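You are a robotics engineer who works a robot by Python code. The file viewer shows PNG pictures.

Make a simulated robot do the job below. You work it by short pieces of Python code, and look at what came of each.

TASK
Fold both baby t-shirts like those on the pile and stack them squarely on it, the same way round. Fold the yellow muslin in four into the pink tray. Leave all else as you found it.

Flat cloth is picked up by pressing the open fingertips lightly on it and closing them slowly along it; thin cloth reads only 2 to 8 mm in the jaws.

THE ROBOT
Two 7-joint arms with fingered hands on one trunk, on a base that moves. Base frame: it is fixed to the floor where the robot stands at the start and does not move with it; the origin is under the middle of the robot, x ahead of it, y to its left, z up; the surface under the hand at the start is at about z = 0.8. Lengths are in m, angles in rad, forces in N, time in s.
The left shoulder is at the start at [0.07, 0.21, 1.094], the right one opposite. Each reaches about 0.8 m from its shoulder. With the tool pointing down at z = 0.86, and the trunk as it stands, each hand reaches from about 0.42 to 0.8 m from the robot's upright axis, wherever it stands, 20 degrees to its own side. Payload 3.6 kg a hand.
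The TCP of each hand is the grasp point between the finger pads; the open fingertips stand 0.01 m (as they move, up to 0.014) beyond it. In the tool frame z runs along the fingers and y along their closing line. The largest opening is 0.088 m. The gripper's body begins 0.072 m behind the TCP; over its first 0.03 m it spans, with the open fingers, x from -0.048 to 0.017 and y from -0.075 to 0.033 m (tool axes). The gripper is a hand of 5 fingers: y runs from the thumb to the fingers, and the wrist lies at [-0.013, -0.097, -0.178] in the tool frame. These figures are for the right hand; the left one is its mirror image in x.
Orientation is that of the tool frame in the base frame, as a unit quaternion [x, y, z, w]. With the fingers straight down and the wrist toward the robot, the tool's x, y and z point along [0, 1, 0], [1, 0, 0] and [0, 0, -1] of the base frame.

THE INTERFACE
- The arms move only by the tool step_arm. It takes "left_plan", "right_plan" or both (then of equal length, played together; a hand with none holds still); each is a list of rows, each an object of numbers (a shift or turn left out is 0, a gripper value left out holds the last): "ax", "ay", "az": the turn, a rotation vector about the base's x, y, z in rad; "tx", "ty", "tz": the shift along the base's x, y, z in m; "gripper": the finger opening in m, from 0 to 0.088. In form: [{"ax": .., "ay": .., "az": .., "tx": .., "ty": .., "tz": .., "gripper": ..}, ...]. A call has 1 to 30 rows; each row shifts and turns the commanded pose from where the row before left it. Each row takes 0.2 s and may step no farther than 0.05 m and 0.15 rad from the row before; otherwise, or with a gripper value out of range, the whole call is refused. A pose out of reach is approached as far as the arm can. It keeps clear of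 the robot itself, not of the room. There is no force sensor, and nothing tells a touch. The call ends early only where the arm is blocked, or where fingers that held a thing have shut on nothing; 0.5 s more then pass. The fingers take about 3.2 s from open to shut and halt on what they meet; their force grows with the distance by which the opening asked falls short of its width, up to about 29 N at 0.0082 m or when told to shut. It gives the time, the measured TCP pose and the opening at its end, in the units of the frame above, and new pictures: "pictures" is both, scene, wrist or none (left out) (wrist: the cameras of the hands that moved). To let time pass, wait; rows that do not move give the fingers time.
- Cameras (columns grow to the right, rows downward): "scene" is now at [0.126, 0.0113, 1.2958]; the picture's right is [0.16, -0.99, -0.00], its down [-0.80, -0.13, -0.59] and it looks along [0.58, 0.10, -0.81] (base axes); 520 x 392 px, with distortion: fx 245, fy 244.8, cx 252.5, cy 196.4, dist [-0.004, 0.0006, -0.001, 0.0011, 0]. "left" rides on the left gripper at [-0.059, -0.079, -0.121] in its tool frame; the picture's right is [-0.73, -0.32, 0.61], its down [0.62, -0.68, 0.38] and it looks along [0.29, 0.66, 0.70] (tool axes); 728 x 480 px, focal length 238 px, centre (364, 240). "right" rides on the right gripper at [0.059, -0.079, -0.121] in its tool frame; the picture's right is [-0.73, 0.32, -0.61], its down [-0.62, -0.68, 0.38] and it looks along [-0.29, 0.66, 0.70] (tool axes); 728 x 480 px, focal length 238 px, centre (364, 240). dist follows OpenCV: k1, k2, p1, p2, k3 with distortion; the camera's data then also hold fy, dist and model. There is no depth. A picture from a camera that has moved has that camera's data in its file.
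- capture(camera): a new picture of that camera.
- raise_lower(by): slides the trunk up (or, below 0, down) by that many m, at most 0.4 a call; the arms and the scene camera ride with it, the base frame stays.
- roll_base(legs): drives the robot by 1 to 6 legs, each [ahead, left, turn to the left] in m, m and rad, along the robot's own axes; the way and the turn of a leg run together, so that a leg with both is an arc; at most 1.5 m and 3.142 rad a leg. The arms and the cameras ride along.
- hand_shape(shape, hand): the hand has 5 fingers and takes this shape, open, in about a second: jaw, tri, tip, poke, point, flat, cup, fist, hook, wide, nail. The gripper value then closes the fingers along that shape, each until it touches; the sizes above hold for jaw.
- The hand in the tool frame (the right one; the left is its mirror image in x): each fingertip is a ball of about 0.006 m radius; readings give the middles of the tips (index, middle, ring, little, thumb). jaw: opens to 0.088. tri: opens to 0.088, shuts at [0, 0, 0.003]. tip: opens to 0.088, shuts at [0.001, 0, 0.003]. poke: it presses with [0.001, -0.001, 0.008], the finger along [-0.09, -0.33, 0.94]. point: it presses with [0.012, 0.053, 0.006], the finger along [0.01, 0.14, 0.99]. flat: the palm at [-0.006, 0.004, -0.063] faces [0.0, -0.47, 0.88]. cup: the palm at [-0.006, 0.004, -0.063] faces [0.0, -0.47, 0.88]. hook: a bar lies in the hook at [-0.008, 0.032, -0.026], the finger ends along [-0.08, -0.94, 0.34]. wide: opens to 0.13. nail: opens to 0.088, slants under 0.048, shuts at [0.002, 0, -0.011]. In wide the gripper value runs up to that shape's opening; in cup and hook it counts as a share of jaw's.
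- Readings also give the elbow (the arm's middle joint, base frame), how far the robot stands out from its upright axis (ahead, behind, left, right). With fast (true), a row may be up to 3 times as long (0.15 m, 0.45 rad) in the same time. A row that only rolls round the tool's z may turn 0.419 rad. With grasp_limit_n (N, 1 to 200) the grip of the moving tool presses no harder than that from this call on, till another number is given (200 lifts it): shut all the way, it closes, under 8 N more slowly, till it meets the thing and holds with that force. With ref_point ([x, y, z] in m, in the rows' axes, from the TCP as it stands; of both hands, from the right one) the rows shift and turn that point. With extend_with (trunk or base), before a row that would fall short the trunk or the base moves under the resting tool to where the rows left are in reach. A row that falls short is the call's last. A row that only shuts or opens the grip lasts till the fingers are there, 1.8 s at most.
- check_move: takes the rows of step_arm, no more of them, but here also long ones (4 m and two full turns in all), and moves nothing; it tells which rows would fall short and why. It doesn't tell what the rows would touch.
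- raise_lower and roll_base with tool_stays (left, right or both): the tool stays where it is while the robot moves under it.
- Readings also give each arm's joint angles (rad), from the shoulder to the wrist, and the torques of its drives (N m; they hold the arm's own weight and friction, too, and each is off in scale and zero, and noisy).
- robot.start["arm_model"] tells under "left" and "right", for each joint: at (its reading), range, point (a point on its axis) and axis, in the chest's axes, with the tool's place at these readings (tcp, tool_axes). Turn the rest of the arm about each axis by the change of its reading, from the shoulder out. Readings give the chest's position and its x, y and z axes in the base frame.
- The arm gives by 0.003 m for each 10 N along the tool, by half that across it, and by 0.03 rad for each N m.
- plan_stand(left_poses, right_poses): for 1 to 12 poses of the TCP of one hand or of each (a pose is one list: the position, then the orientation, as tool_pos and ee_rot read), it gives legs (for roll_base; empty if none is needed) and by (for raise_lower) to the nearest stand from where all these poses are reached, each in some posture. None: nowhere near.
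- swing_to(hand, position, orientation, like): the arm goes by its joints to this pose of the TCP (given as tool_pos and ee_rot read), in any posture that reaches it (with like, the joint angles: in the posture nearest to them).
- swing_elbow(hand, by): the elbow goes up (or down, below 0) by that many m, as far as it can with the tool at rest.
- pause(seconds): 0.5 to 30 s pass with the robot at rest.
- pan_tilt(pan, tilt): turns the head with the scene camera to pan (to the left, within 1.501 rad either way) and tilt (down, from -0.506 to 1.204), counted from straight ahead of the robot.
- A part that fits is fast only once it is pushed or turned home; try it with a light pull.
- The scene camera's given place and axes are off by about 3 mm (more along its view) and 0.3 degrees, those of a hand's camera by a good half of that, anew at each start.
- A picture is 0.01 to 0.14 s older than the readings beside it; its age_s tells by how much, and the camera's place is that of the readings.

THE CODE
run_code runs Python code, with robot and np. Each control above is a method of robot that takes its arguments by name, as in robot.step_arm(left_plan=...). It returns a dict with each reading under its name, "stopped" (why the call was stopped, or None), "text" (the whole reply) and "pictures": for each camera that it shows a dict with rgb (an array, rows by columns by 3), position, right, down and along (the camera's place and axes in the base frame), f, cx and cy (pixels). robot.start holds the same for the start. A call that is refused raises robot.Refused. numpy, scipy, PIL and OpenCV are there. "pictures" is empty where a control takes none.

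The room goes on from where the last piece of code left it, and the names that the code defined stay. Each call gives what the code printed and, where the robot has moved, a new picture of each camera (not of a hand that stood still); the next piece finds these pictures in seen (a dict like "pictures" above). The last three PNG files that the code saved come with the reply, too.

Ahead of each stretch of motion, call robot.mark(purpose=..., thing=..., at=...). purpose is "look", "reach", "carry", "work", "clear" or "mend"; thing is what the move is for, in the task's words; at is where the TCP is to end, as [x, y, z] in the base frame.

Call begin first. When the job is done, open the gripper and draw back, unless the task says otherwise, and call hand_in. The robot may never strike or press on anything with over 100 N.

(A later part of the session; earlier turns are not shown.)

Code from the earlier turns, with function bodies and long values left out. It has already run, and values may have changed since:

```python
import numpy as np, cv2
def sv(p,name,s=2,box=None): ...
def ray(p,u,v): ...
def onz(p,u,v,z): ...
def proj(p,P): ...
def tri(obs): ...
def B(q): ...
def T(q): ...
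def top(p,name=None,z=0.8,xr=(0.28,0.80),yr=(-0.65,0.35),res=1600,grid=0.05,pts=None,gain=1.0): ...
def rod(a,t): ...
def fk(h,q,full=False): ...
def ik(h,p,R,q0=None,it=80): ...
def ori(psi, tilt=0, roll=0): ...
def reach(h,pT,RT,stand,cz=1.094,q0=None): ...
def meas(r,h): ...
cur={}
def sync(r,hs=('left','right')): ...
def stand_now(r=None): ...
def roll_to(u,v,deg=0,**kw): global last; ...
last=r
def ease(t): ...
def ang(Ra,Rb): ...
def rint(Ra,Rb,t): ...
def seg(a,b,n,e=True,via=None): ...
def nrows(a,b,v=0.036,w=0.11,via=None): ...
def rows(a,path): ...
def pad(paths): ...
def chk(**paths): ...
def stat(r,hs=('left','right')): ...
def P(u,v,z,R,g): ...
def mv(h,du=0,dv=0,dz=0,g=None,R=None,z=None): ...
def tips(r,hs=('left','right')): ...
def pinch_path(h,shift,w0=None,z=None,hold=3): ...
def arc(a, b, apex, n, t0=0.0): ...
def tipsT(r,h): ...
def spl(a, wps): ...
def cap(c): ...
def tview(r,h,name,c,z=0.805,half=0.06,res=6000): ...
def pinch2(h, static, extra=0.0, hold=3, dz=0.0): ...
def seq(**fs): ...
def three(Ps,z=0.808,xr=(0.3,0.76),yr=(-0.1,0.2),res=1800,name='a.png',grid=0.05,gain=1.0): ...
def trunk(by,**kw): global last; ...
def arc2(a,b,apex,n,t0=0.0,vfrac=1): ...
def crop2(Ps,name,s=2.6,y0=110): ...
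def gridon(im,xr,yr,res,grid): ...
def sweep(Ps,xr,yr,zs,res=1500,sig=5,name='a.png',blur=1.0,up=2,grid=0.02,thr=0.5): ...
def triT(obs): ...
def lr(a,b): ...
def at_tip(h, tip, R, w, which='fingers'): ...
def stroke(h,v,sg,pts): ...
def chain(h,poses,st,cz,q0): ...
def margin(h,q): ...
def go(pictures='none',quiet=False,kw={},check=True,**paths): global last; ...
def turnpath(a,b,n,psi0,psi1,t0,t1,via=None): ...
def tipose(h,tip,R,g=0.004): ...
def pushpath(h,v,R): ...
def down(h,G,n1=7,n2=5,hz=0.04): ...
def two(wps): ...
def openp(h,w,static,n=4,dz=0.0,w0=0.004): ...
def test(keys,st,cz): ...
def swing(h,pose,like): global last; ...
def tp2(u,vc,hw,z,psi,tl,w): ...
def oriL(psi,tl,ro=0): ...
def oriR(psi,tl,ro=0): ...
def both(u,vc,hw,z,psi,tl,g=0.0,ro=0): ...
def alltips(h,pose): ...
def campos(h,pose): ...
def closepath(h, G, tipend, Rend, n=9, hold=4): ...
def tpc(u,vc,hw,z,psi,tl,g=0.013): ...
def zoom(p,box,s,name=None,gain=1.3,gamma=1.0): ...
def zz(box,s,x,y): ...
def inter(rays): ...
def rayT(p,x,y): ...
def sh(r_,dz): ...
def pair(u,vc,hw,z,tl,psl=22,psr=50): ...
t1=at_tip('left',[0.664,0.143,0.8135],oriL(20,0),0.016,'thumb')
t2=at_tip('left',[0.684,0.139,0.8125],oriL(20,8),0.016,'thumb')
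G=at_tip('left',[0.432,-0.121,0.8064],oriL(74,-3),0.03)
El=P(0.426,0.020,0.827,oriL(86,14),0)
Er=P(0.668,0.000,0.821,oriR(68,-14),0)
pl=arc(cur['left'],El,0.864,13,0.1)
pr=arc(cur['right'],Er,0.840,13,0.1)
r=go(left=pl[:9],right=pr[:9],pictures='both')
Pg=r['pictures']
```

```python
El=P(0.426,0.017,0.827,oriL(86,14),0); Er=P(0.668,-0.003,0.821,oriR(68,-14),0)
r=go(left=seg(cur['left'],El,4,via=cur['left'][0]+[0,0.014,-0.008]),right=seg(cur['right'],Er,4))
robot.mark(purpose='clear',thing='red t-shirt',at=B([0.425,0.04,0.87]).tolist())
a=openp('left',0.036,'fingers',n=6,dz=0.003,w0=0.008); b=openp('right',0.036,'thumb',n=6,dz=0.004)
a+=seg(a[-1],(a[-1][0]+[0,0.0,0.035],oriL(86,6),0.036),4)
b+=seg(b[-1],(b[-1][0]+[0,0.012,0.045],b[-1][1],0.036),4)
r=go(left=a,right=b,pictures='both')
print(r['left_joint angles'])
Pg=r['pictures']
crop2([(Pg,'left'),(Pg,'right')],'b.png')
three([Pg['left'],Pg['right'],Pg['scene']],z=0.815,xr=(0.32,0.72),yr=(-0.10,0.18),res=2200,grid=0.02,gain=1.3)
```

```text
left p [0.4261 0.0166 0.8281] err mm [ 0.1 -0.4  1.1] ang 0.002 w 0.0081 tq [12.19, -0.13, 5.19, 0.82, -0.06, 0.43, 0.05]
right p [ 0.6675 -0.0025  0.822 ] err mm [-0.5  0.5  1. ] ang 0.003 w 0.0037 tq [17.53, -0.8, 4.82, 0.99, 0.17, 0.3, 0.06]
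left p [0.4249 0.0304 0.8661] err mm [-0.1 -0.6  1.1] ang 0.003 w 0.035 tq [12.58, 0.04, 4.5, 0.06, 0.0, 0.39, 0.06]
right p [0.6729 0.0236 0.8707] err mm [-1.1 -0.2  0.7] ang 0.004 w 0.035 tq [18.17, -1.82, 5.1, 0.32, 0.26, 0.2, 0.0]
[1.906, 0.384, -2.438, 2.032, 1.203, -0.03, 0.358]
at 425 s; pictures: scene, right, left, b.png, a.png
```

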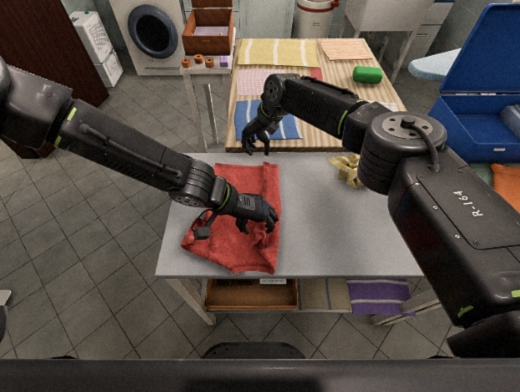

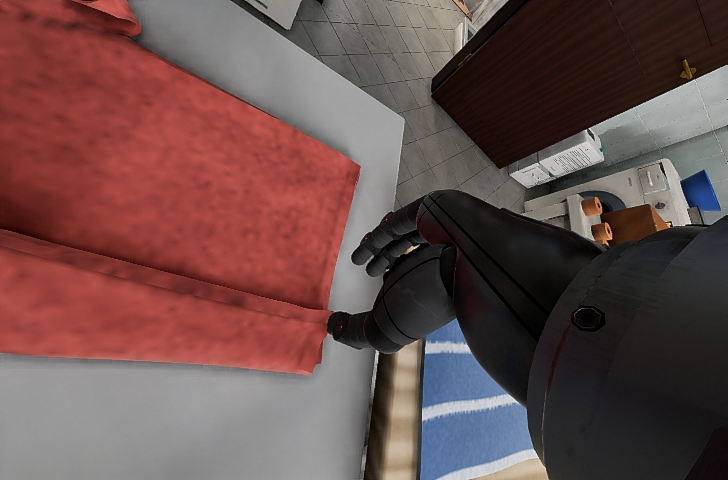

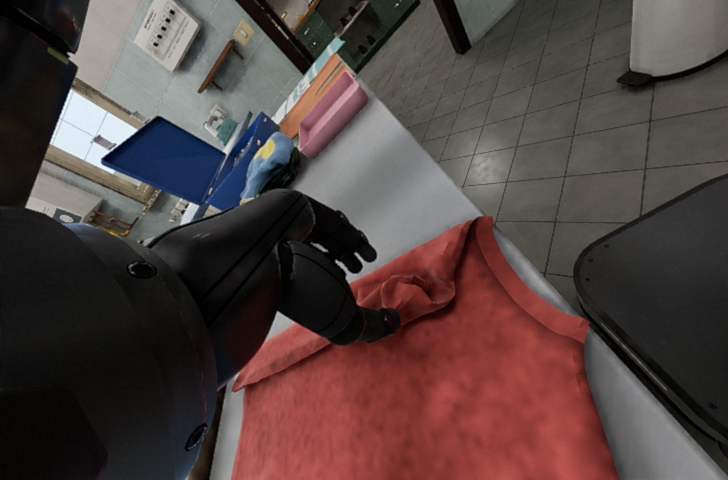

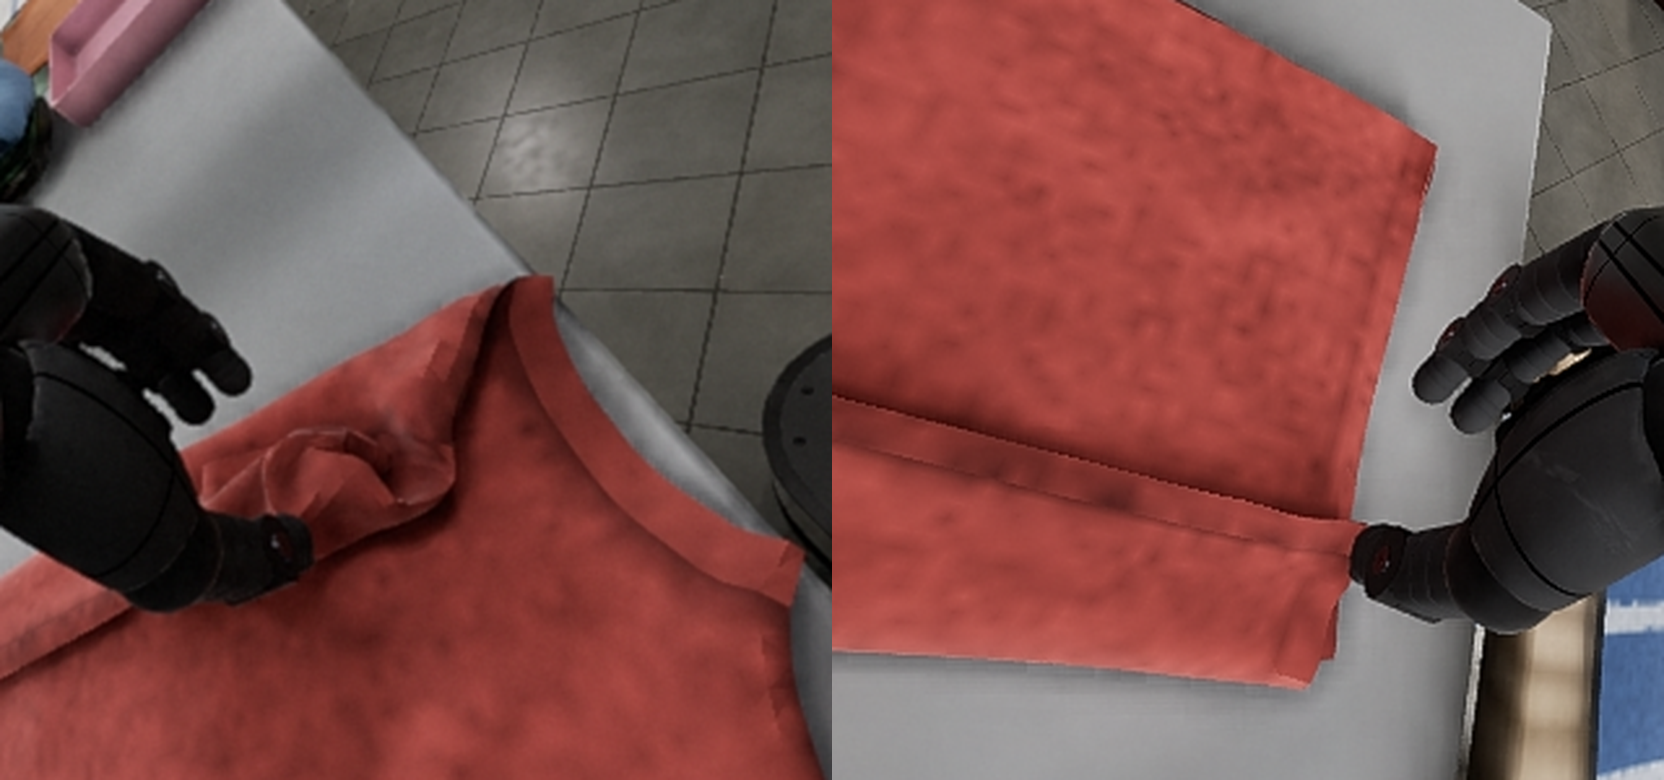

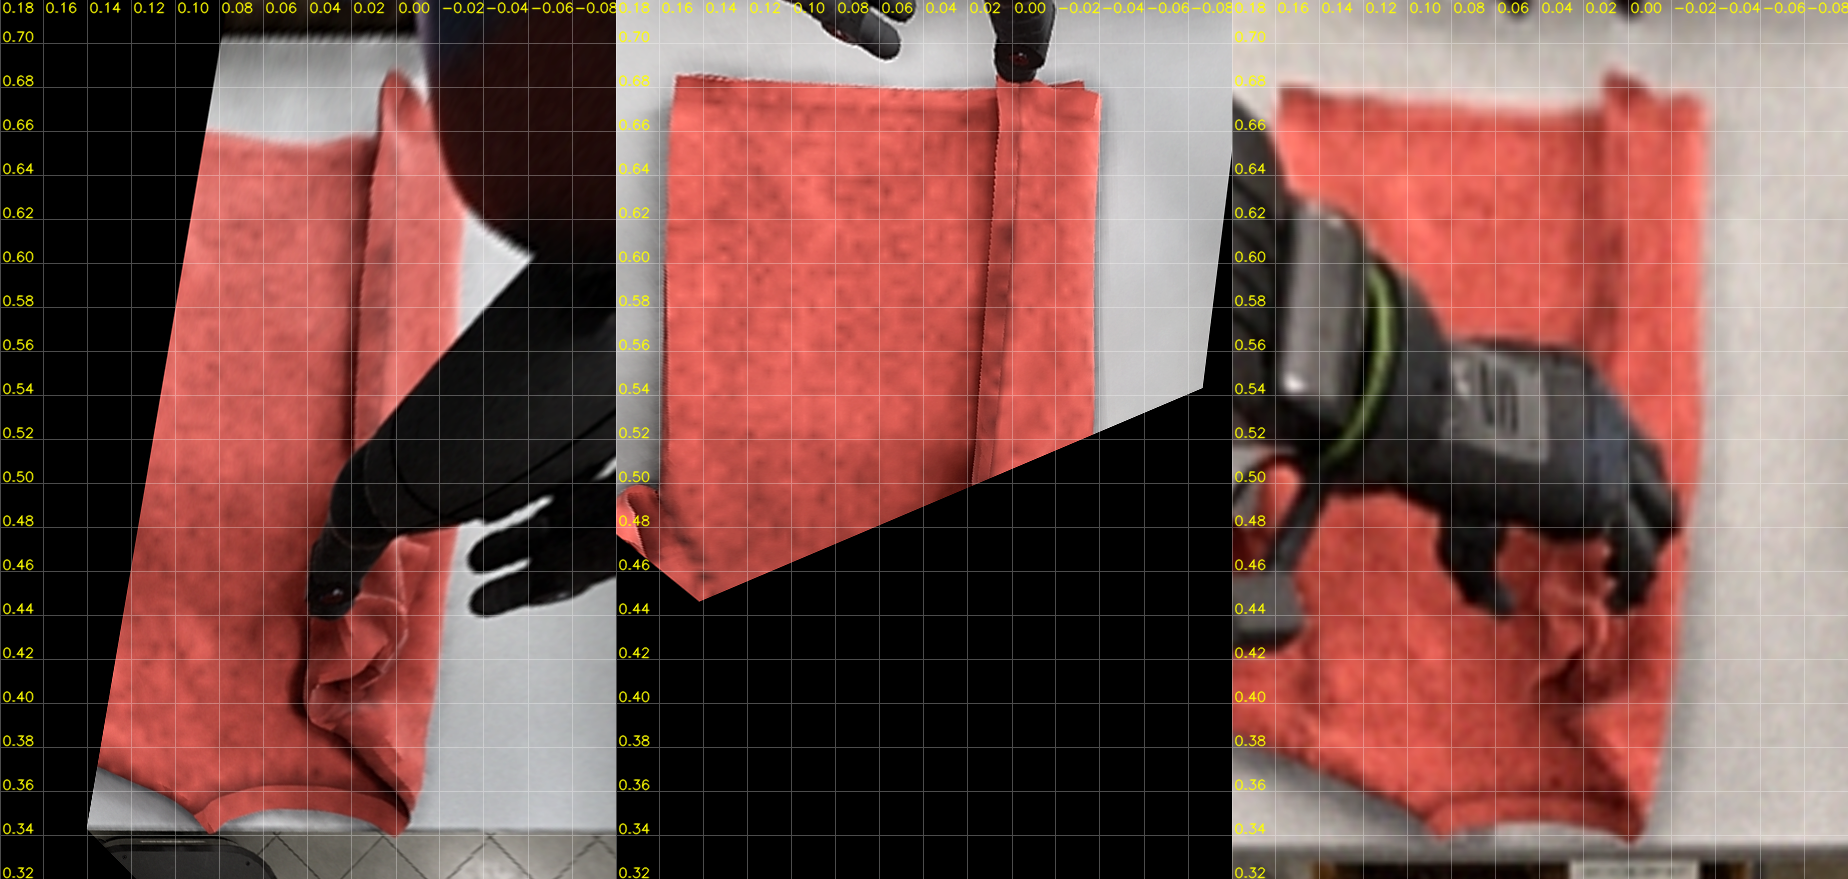

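```python
st=stand_now(); cz=last['chest position'][2]
for psi,tl in ((62,-4),(70,-4),(70,4)):
    Rs=oriL(psi,tl)
    A=at_tip('left',[0.432,-0.016,0.850],oriL(psi+6,tl+4),0.03); Bq=at_tip('left',[0.432,-0.012,0.8265],Rs,0.03); C=at_tip('left',[0.434,0.03,0.824],Rs,0.03); D=at_tip('left',[0.438,0.085,0.8195],Rs,0.03); E=at_tip('left',[0.44,0.13,0.865],oriL(psi+6,0),0.03)
    pl=spl(cur['left'],[(A,4),(Bq,3),(C,4),(D,5),(E,4)])
    w_,qs=chain('left',[(p[0],p[1]) for p in pl],st,cz,last['left_joint angles']); print(psi,tl,round(w_,4)); print(np.array(qs)[[1,3,6,10,15,19]].round(2))
```

```text
62 -4 0.0003
[[ 1.67  0.48 -2.14  2.04  1.02 -0.41  0.54]
 [ 1.56  0.47 -2.03  2.06  0.86 -0.63  0.77]
 [ 1.51  0.43 -2.03  2.03  0.82 -0.74  0.88]
 [ 1.53  0.56 -2.07  2.09  0.81 -0.68  0.82]
 [ 1.58  0.72 -2.16  2.13  0.84 -0.58  0.7 ]
 [ 1.88  0.85 -2.39  2.19  1.17 -0.35  0.31]]
70 -4 0.0003
[[ 1.76  0.42 -2.25  2.02  1.12 -0.28  0.45]
 [ 1.68  0.41 -2.16  2.01  1.02 -0.44  0.6 ]
 [ 1.61  0.39 -2.13  1.99  0.94 -0.57  0.73]
 [ 1.64  0.51 -2.19  2.05  0.93 -0.52  0.66]
 [ 1.71  0.65 -2.31  2.08  0.98 -0.41  0.54]
 [ 1.98  0.75 -2.52  2.13  1.64 -0.22 -0.2 ]]
70 4 0.0003
[[ 1.68  0.5  -2.19  2.03  1.05 -0.27  0.43]
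 [ 1.52  0.55 -2.05  2.04  0.86 -0.41  0.56]
 [ 1.42  0.53 -1.99  2.03  0.76 -0.57  0.68]
 [ 1.46  0.65 -2.05  2.08  0.78 -0.49  0.61]
 [ 1.56  0.79 -2.19  2.1   0.86 -0.36  0.47]
 [ 1.98  0.75 -2.52  2.13  1.64 -0.22 -0.2 ]]
at 425 s; pictures: none, as the robot has not moved
```

```python
Rs=oriL(64,-4)
A=at_tip('left',[0.434,-0.014,0.850],oriL(70,0),0.03); Bq=at_tip('left',[0.434,-0.010,0.8270],Rs,0.03); C=at_tip('left',[0.435,0.03,0.8245],Rs,0.03); D=at_tip('left',[0.44,0.088,0.8195],Rs,0.03); E=P(0.435,0.165,0.875,oriL(68,0),0.03)
pl=spl(cur['left'],[(A,4),(Bq,3),(C,4),(D,5),(E,5)])
Gr=at_tip('right',[0.668,0.166,0.855],oriR(66,0),0.028)
pr=seg(cur['right'],Gr,len(pl))
robot.mark(purpose='work',thing='red t-shirt',at=B(D[0]).tolist())
r=go(left=pl,right=pr,pictures='both')
print(r['left_joint angles'])
Pg=r['pictures']
crop2([(Pg,'left'),(Pg,'right')],'b.png')
three([Pg['left'],Pg['right'],Pg['scene']],z=0.81,xr=(0.32,0.72),yr=(-0.06,0.26),res=2000,grid=0.02,gain=1.3)
```

```text
left p [0.4347 0.1641 0.876 ] err mm [-0.3 -0.9  1. ] ang 0.005 w 0.0308 tq [10.23, -0.59, 5.09, 1.42, -0.02, 0.4, 0.04]
right p [0.6565 0.149  0.8586] err mm [-1.5  0.5  0.6] ang 0.002 w 0.0306 tq [16.76, -1.65, 4.95, 1.34, 0.22, 0.42, 0.05]
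[1.726, 0.997, -2.161, 2.201, 1.3, -0.508, 0.084]
at 430 s; pictures: scene, right, left, b.png, a.png
```

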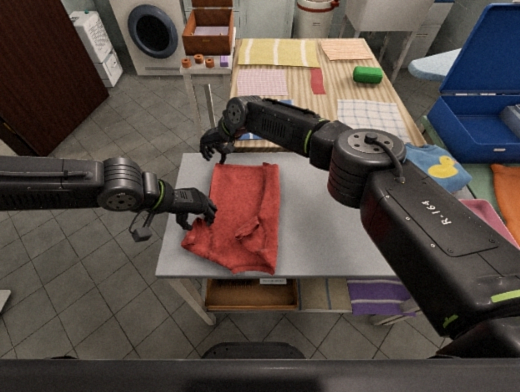

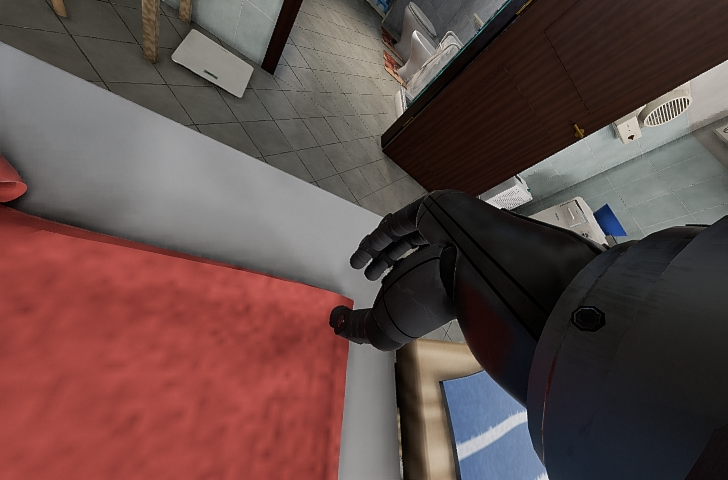

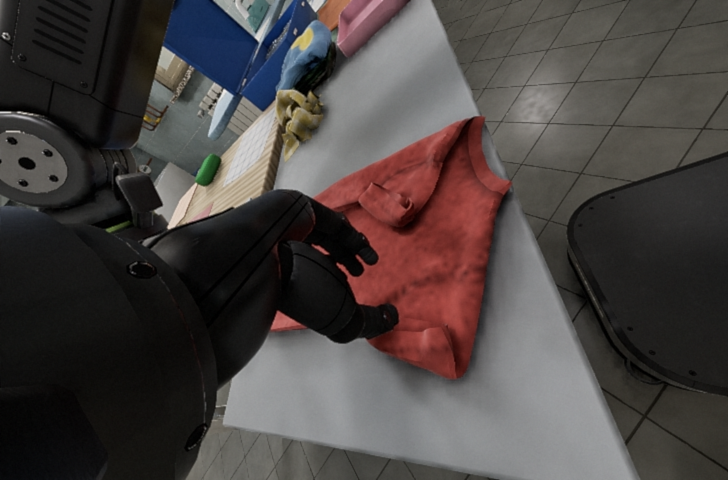

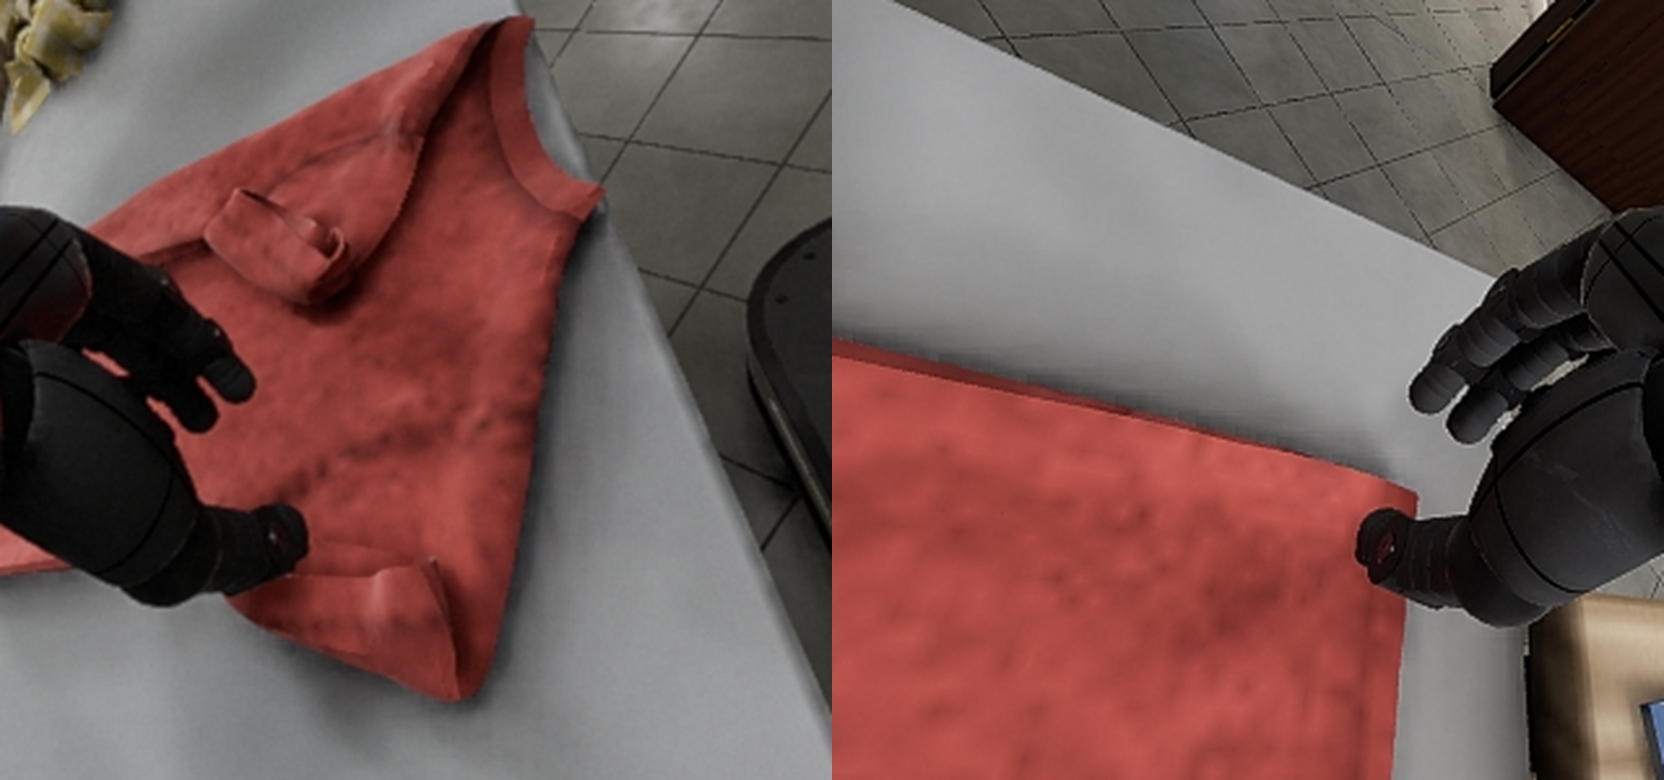

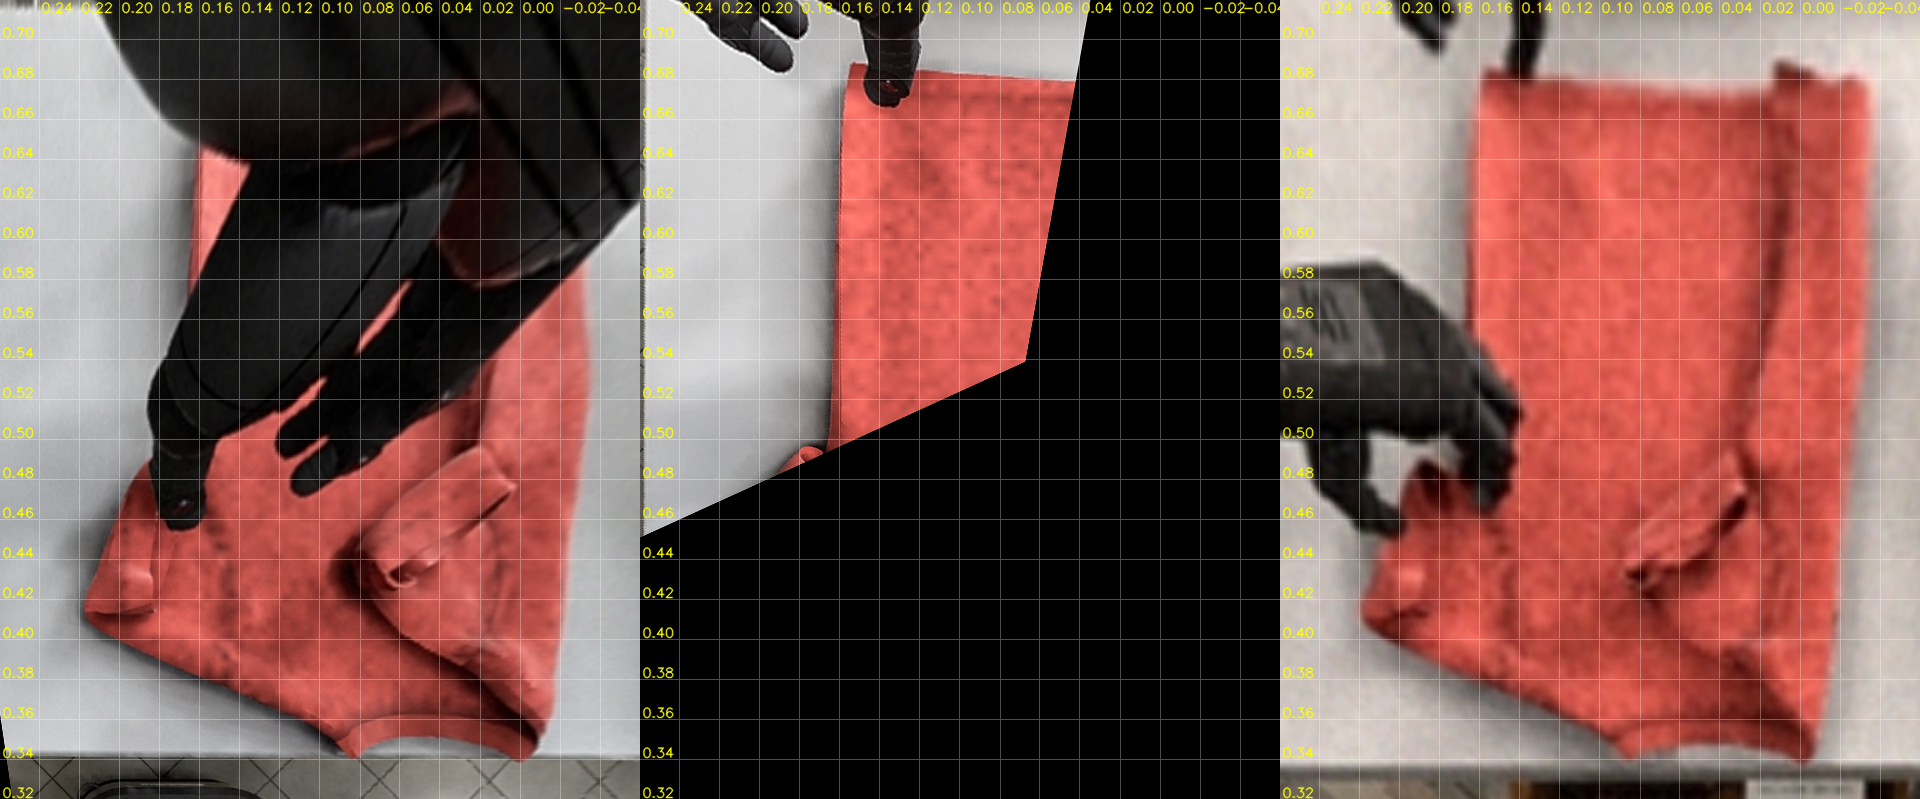

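```python
Gl=at_tip('left',[0.431,0.221,0.8065],oriL(76,2),0.032,'thumb')
Gr=at_tip('right',[0.670,0.1655,0.8063],oriR(68,0),0.022)
print(alltips('left',Gl),alltips('right',Gr))
robot.mark(purpose='reach',thing='red t-shirt',at=B(Gl[0]).tolist())
r=go(left=down('left',Gl,5,5,0.035),right=down('right',Gr,5,5,0.03))
print(tipsT(r,'left'),tipsT(r,'right'))
robot.mark(purpose='work',thing='red t-shirt',at=B([0.435,0.08,0.83]).tolist())
a=pinch2('left',None,extra=0.006,hold=4); b=pinch2('right',None,extra=-0.005,hold=6)
r=go(left=a,right=b,kw=dict(grasp_limit_n=10))
El=P(0.436,0.078,0.830,oriL(72,-14),0); Er=P(0.662,0.097,0.820,oriR(68,15),0)
pl=arc(cur['left'],El,0.866,13,0.1); pr=arc(cur['right'],Er,0.834,13,0.1)
r=go(left=pl[:9],right=pr[:9],pictures='both')
print(r['left_joint angles'])
Pg=r['pictures']
crop2([(Pg,'left'),(Pg,'right')],'b.png')
three([Pg['left'],Pg['right'],Pg['scene']],z=0.812,xr=(0.32,0.72),yr=(-0.06,0.2),res=2200,grid=0.02,gain=1.3)
```

```text
[[0.4367 0.1776 0.8072]
 [0.4505 0.18   0.8071]
 [0.4641 0.1835 0.8101]
 [0.4766 0.187  0.822 ]
 [0.431  0.221  0.8065]] [[0.6631 0.1672 0.8065]
 [0.6765 0.1629 0.8063]
 [0.6895 0.1576 0.8093]
 [0.7015 0.1528 0.8213]
 [0.6552 0.1343 0.8073]]
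left p [0.4363 0.199  0.811 ] err mm [-0.1 -0.2  1.7] ang 0.010 w 0.0321 tq [8.77, -0.06, 4.6, 1.16, 0.08, 0.07, 0.0]
right p [0.6587 0.1511 0.8112] err mm [-3.   0.6  1.9] ang 0.005 w 0.022 tq [15.03, -3.93, 1.46, 4.76, 0.25, 0.17, -0.03]
[[0.4371 0.1757 0.809 ]
 [0.4501 0.1797 0.8094]
 [0.4638 0.1828 0.8123]
 [0.4767 0.1845 0.8219]
 [0.4306 0.2214 0.808 ]] [[0.6612 0.1698 0.8079]
 [0.6737 0.1627 0.8084]
 [0.6867 0.1591 0.8103]
 [0.6997 0.1552 0.8222]
 [0.6539 0.1358 0.8085]]
left p [0.4381 0.1933 0.8107] err mm [ 0.2 -0.1  1.4] ang 0.010 w 0.0095 tq [9.05, 0.88, 3.94, 1.26, 0.02, -0.02, 0.01]
right p [0.6582 0.1468 0.8099] err mm [-1.7  1.   0.6] ang 0.005 w 0.0073 tq [16.04, -3.97, 1.53, 5.74, 0.34, 0.28, 0.03]
left p [0.4362 0.0976 0.8628] err mm [-0.1 -1.4  1. ] ang 0.008 w 0.0066 tq [11.66, 0.26, 5.5, 0.84, -0.08, 0.36, -0.01]
right p [0.6588 0.1052 0.8341] err mm [-2.8 -0.7  1.5] ang 0.007 w 0.0075 tq [16.28, -3.75, 3.41, 5.68, 0.47, 0.48, 0.01]
[1.681, 0.67, -2.086, 2.087, 1.293, -0.656, 0.23]
at 439 s; pictures: scene, right, left, b.png, a.png
```

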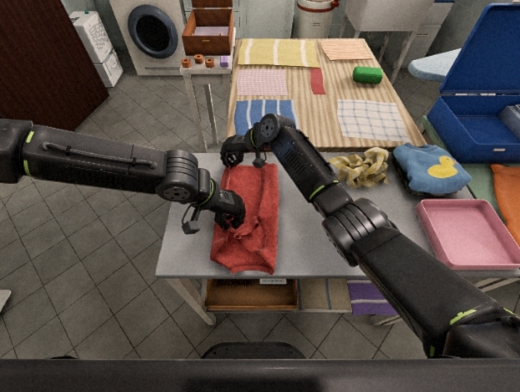

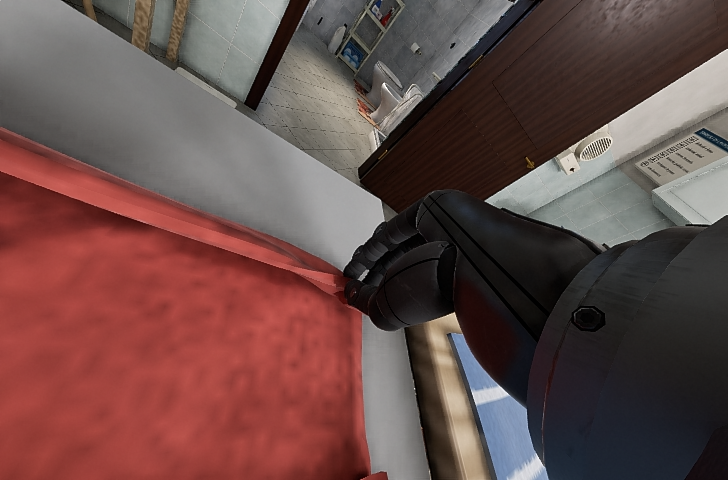

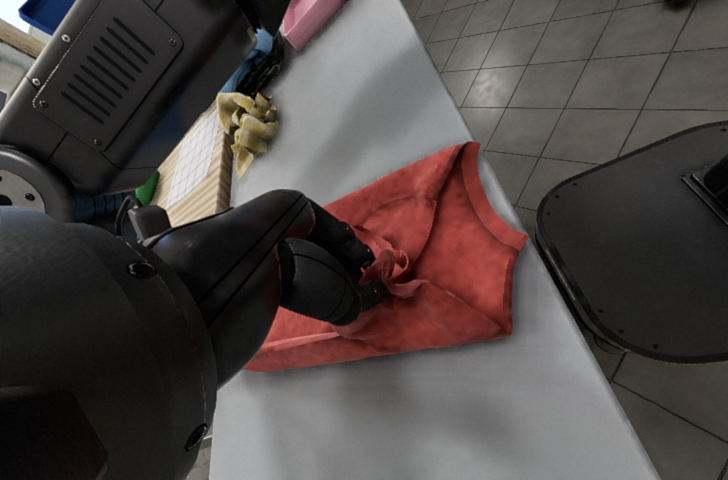

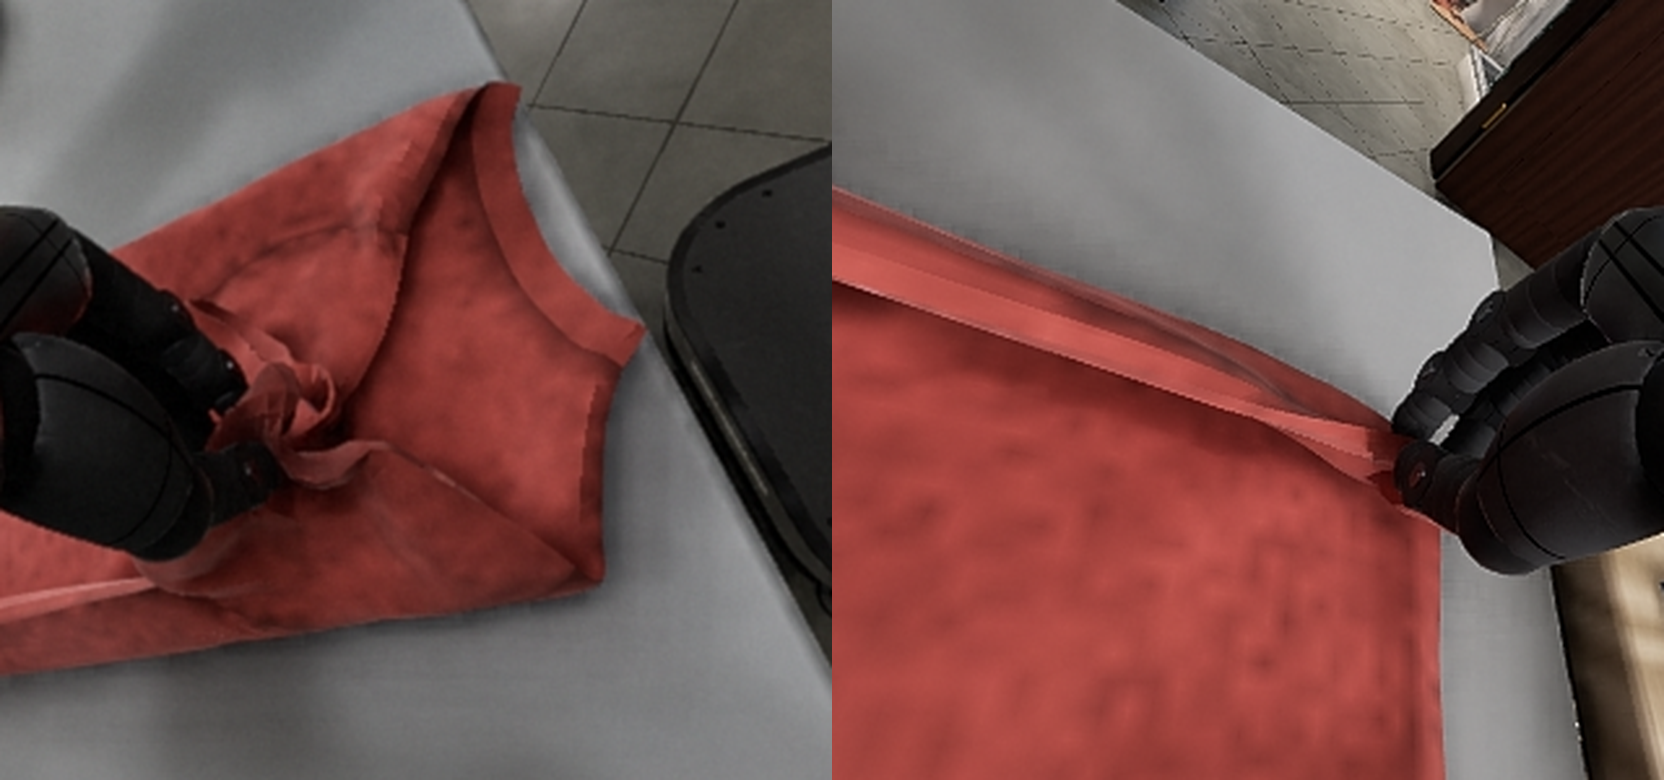

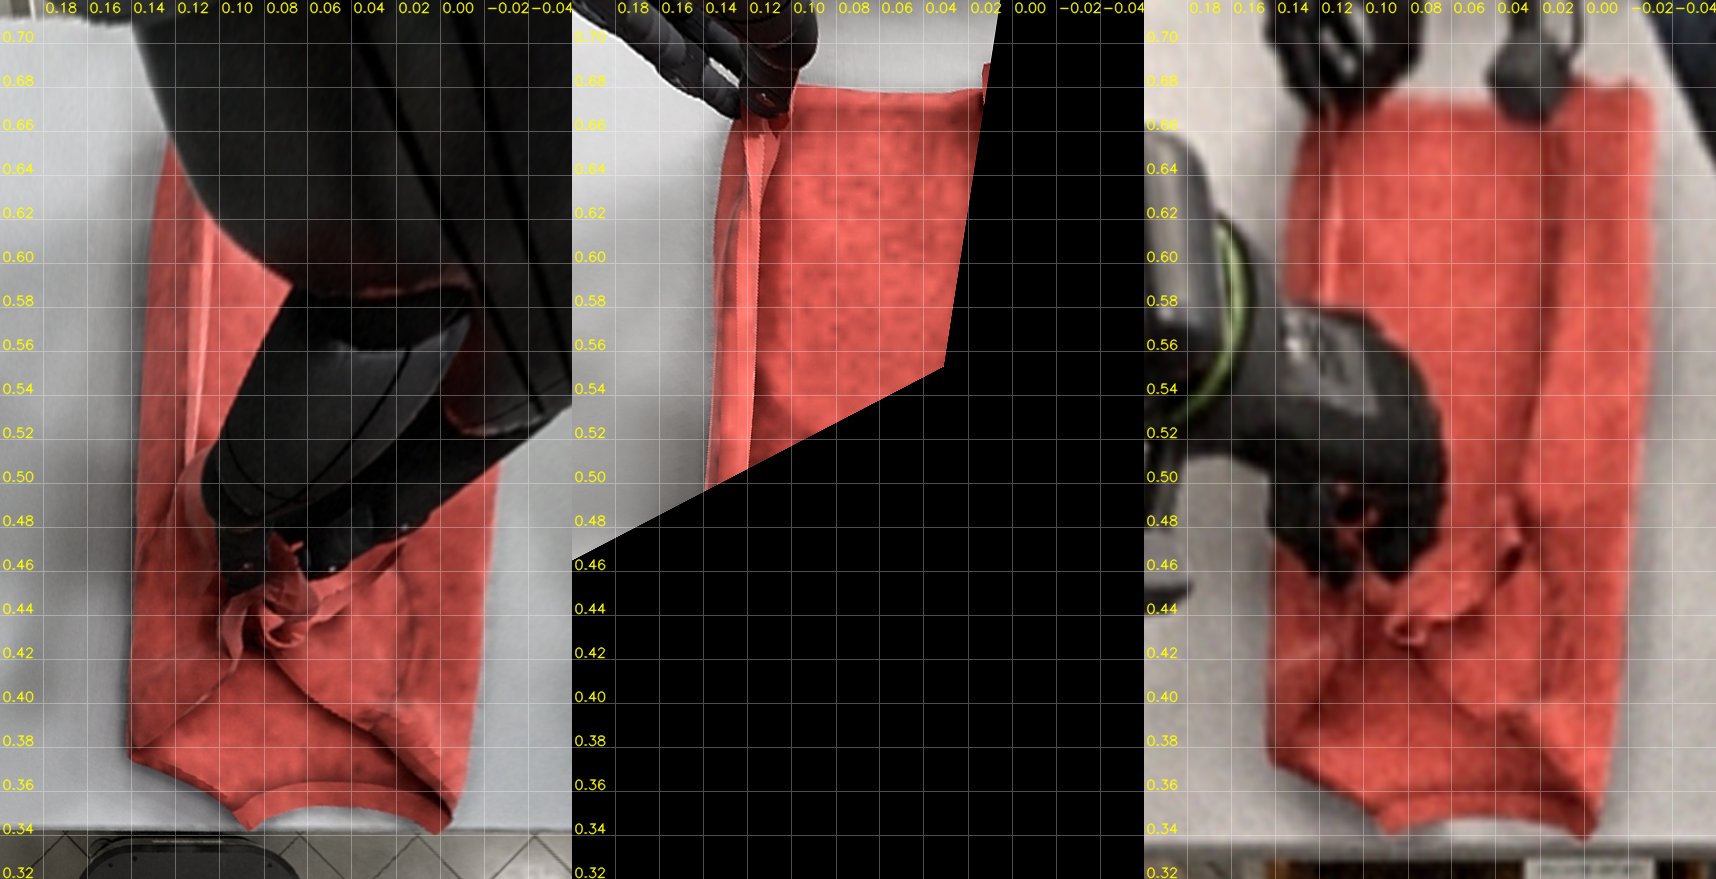

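```python
print(last['right_elbow'],last['right_joint angles'])
El=P(0.436,0.054,0.838,oriL(72,-14),0); Er=P(0.660,0.089,0.820,oriR(68,15),0)
r=go(left=seg(cur['left'],El,5,via=cur['left'][0]+[0,-0.03,-0.003]),right=seg(cur['right'],Er,5,via=cur['right'][0]+[0,-0.012,-0.002]),pictures='both')
Pg=r['pictures']
three([Pg['left'],Pg['right'],Pg['scene']],z=0.812,xr=(0.32,0.72),yr=(-0.06,0.2),res=2200,grid=0.02,gain=1.3)
```

```text
[0.377, -0.046, 0.99] [0.878, -0.044, -0.579, 0.885, 0.99, -1.066, -0.834]
left p [0.436  0.0522 0.839 ] err mm [-0.  -1.8  1. ] ang 0.005 w 0.007 tq [12.72, 0.6, 5.58, 0.97, -0.1, 0.23, 0.04]
right p [0.6579 0.0893 0.821 ] err mm [-2.1  0.3  1. ] ang 0.007 w 0.0075 tq [16.01, -3.23, 3.27, 5.31, 0.39, 0.47, 0.03]
at 441 s; pictures: scene, right, left, a.png
```

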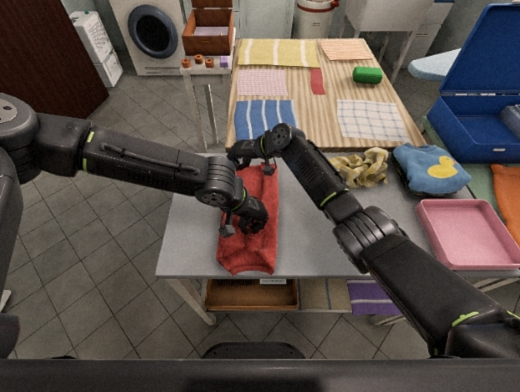

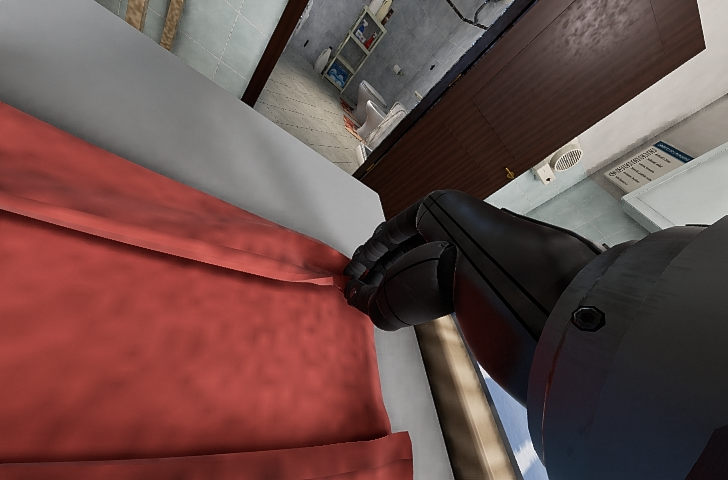

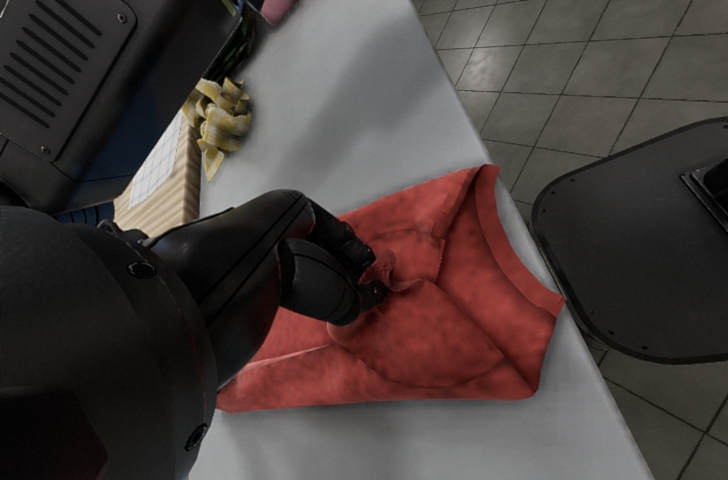

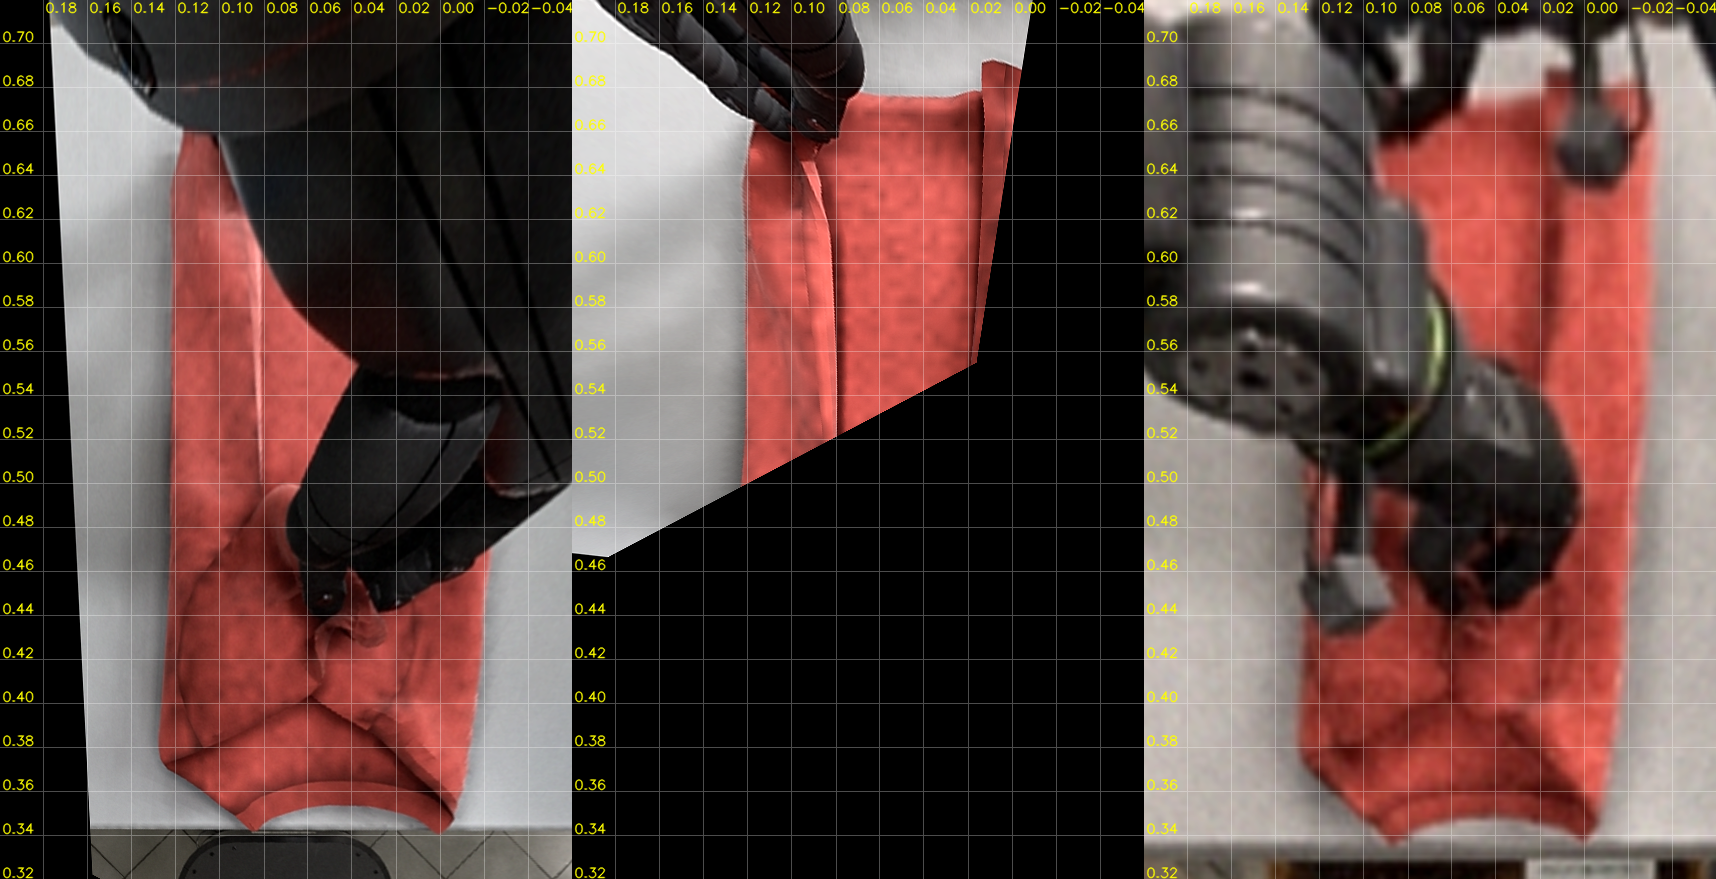

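```python
robot.mark(purpose='clear',thing='red t-shirt',at=B([0.45,0.02,0.875]).tolist())
a=openp('left',0.03,'thumb',n=5,dz=0.005,w0=0.007); b=openp('right',0.028,'fingers',n=5,dz=0.003,w0=0.007)
t1=at_tip('left',[0.437,0.055,0.838],oriL(70,4),0.026,'thumb'); t2=at_tip('left',[0.445,0.025,0.834],oriL(68,8),0.026,'thumb')
a+=spl(a[-1],[(t1,3),(t2,3),(P(0.47,0.03,0.88,oriL(62,4),0.03),4)])
s1=at_tip('right',[0.663,0.094,0.8235],oriR(68,0),0.026); s2=at_tip('right',[0.661,0.070,0.8205],oriR(68,-4),0.026)
b+=spl(b[-1],[(s1,3),(s2,3),(P(0.655,0.03,0.87,oriR(60,-4),0.03),4)])
r=go(left=a,right=b,quiet=True)
GL,GR=both(0.672,0.047,0.050,0.8113,31,-4,0.034)
robot.mark(purpose='reach',thing='red t-shirt',at=B(GL[0]).tolist())
pl=spl(cur['left'],[(P(0.58,0.10,0.885,oriL(42,0),0.034),6),((GL[0]+[0,0,0.04],GL[1],GL[2]),5)])
pr=spl(cur['right'],[((GR[0]+[0,-0.012,0.055],GR[1],GR[2]),6),((GR[0]+[0,0,0.04],GR[1],GR[2]),5)])
r=go(left=pl,right=pr,pictures='both')
print(r['right_elbow'],r['right_joint angles'],r['left_elbow'],r['left_joint angles'])
Pg=r['pictures']
crop2([(Pg,'left'),(Pg,'right')],'b.png')
three([Pg['left'],Pg['right'],Pg['scene']],z=0.812,xr=(0.32,0.72),yr=(-0.06,0.2),res=2200,grid=0.02,gain=1.3)
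```

```text
left p [0.6721 0.0957 0.8531] err mm [ 0.1 -1.3  1.8] ang 0.003 w 0.0315 tq [16.64, -0.49, 5.84, -0.3, -0.05, 0.21, 0.03]
right p [ 0.6694 -0.0027  0.8527] err mm [-2.6  0.3  1.4] ang 0.006 w 0.0312 tq [16.0, -0.92, 5.45, 4.04, -0.02, 0.51, 0.03]
[0.411, -0.1309, 1.019] [0.998, 0.283, -0.991, 1.21, 0.801, -1.124, 0.197] [0.298, 0.426, 1.132] [1.475, 0.37, -1.854, 1.203, 1.344, -0.695, 0.449]
at 448 s; pictures: scene, right, left, b.png, a.png
```

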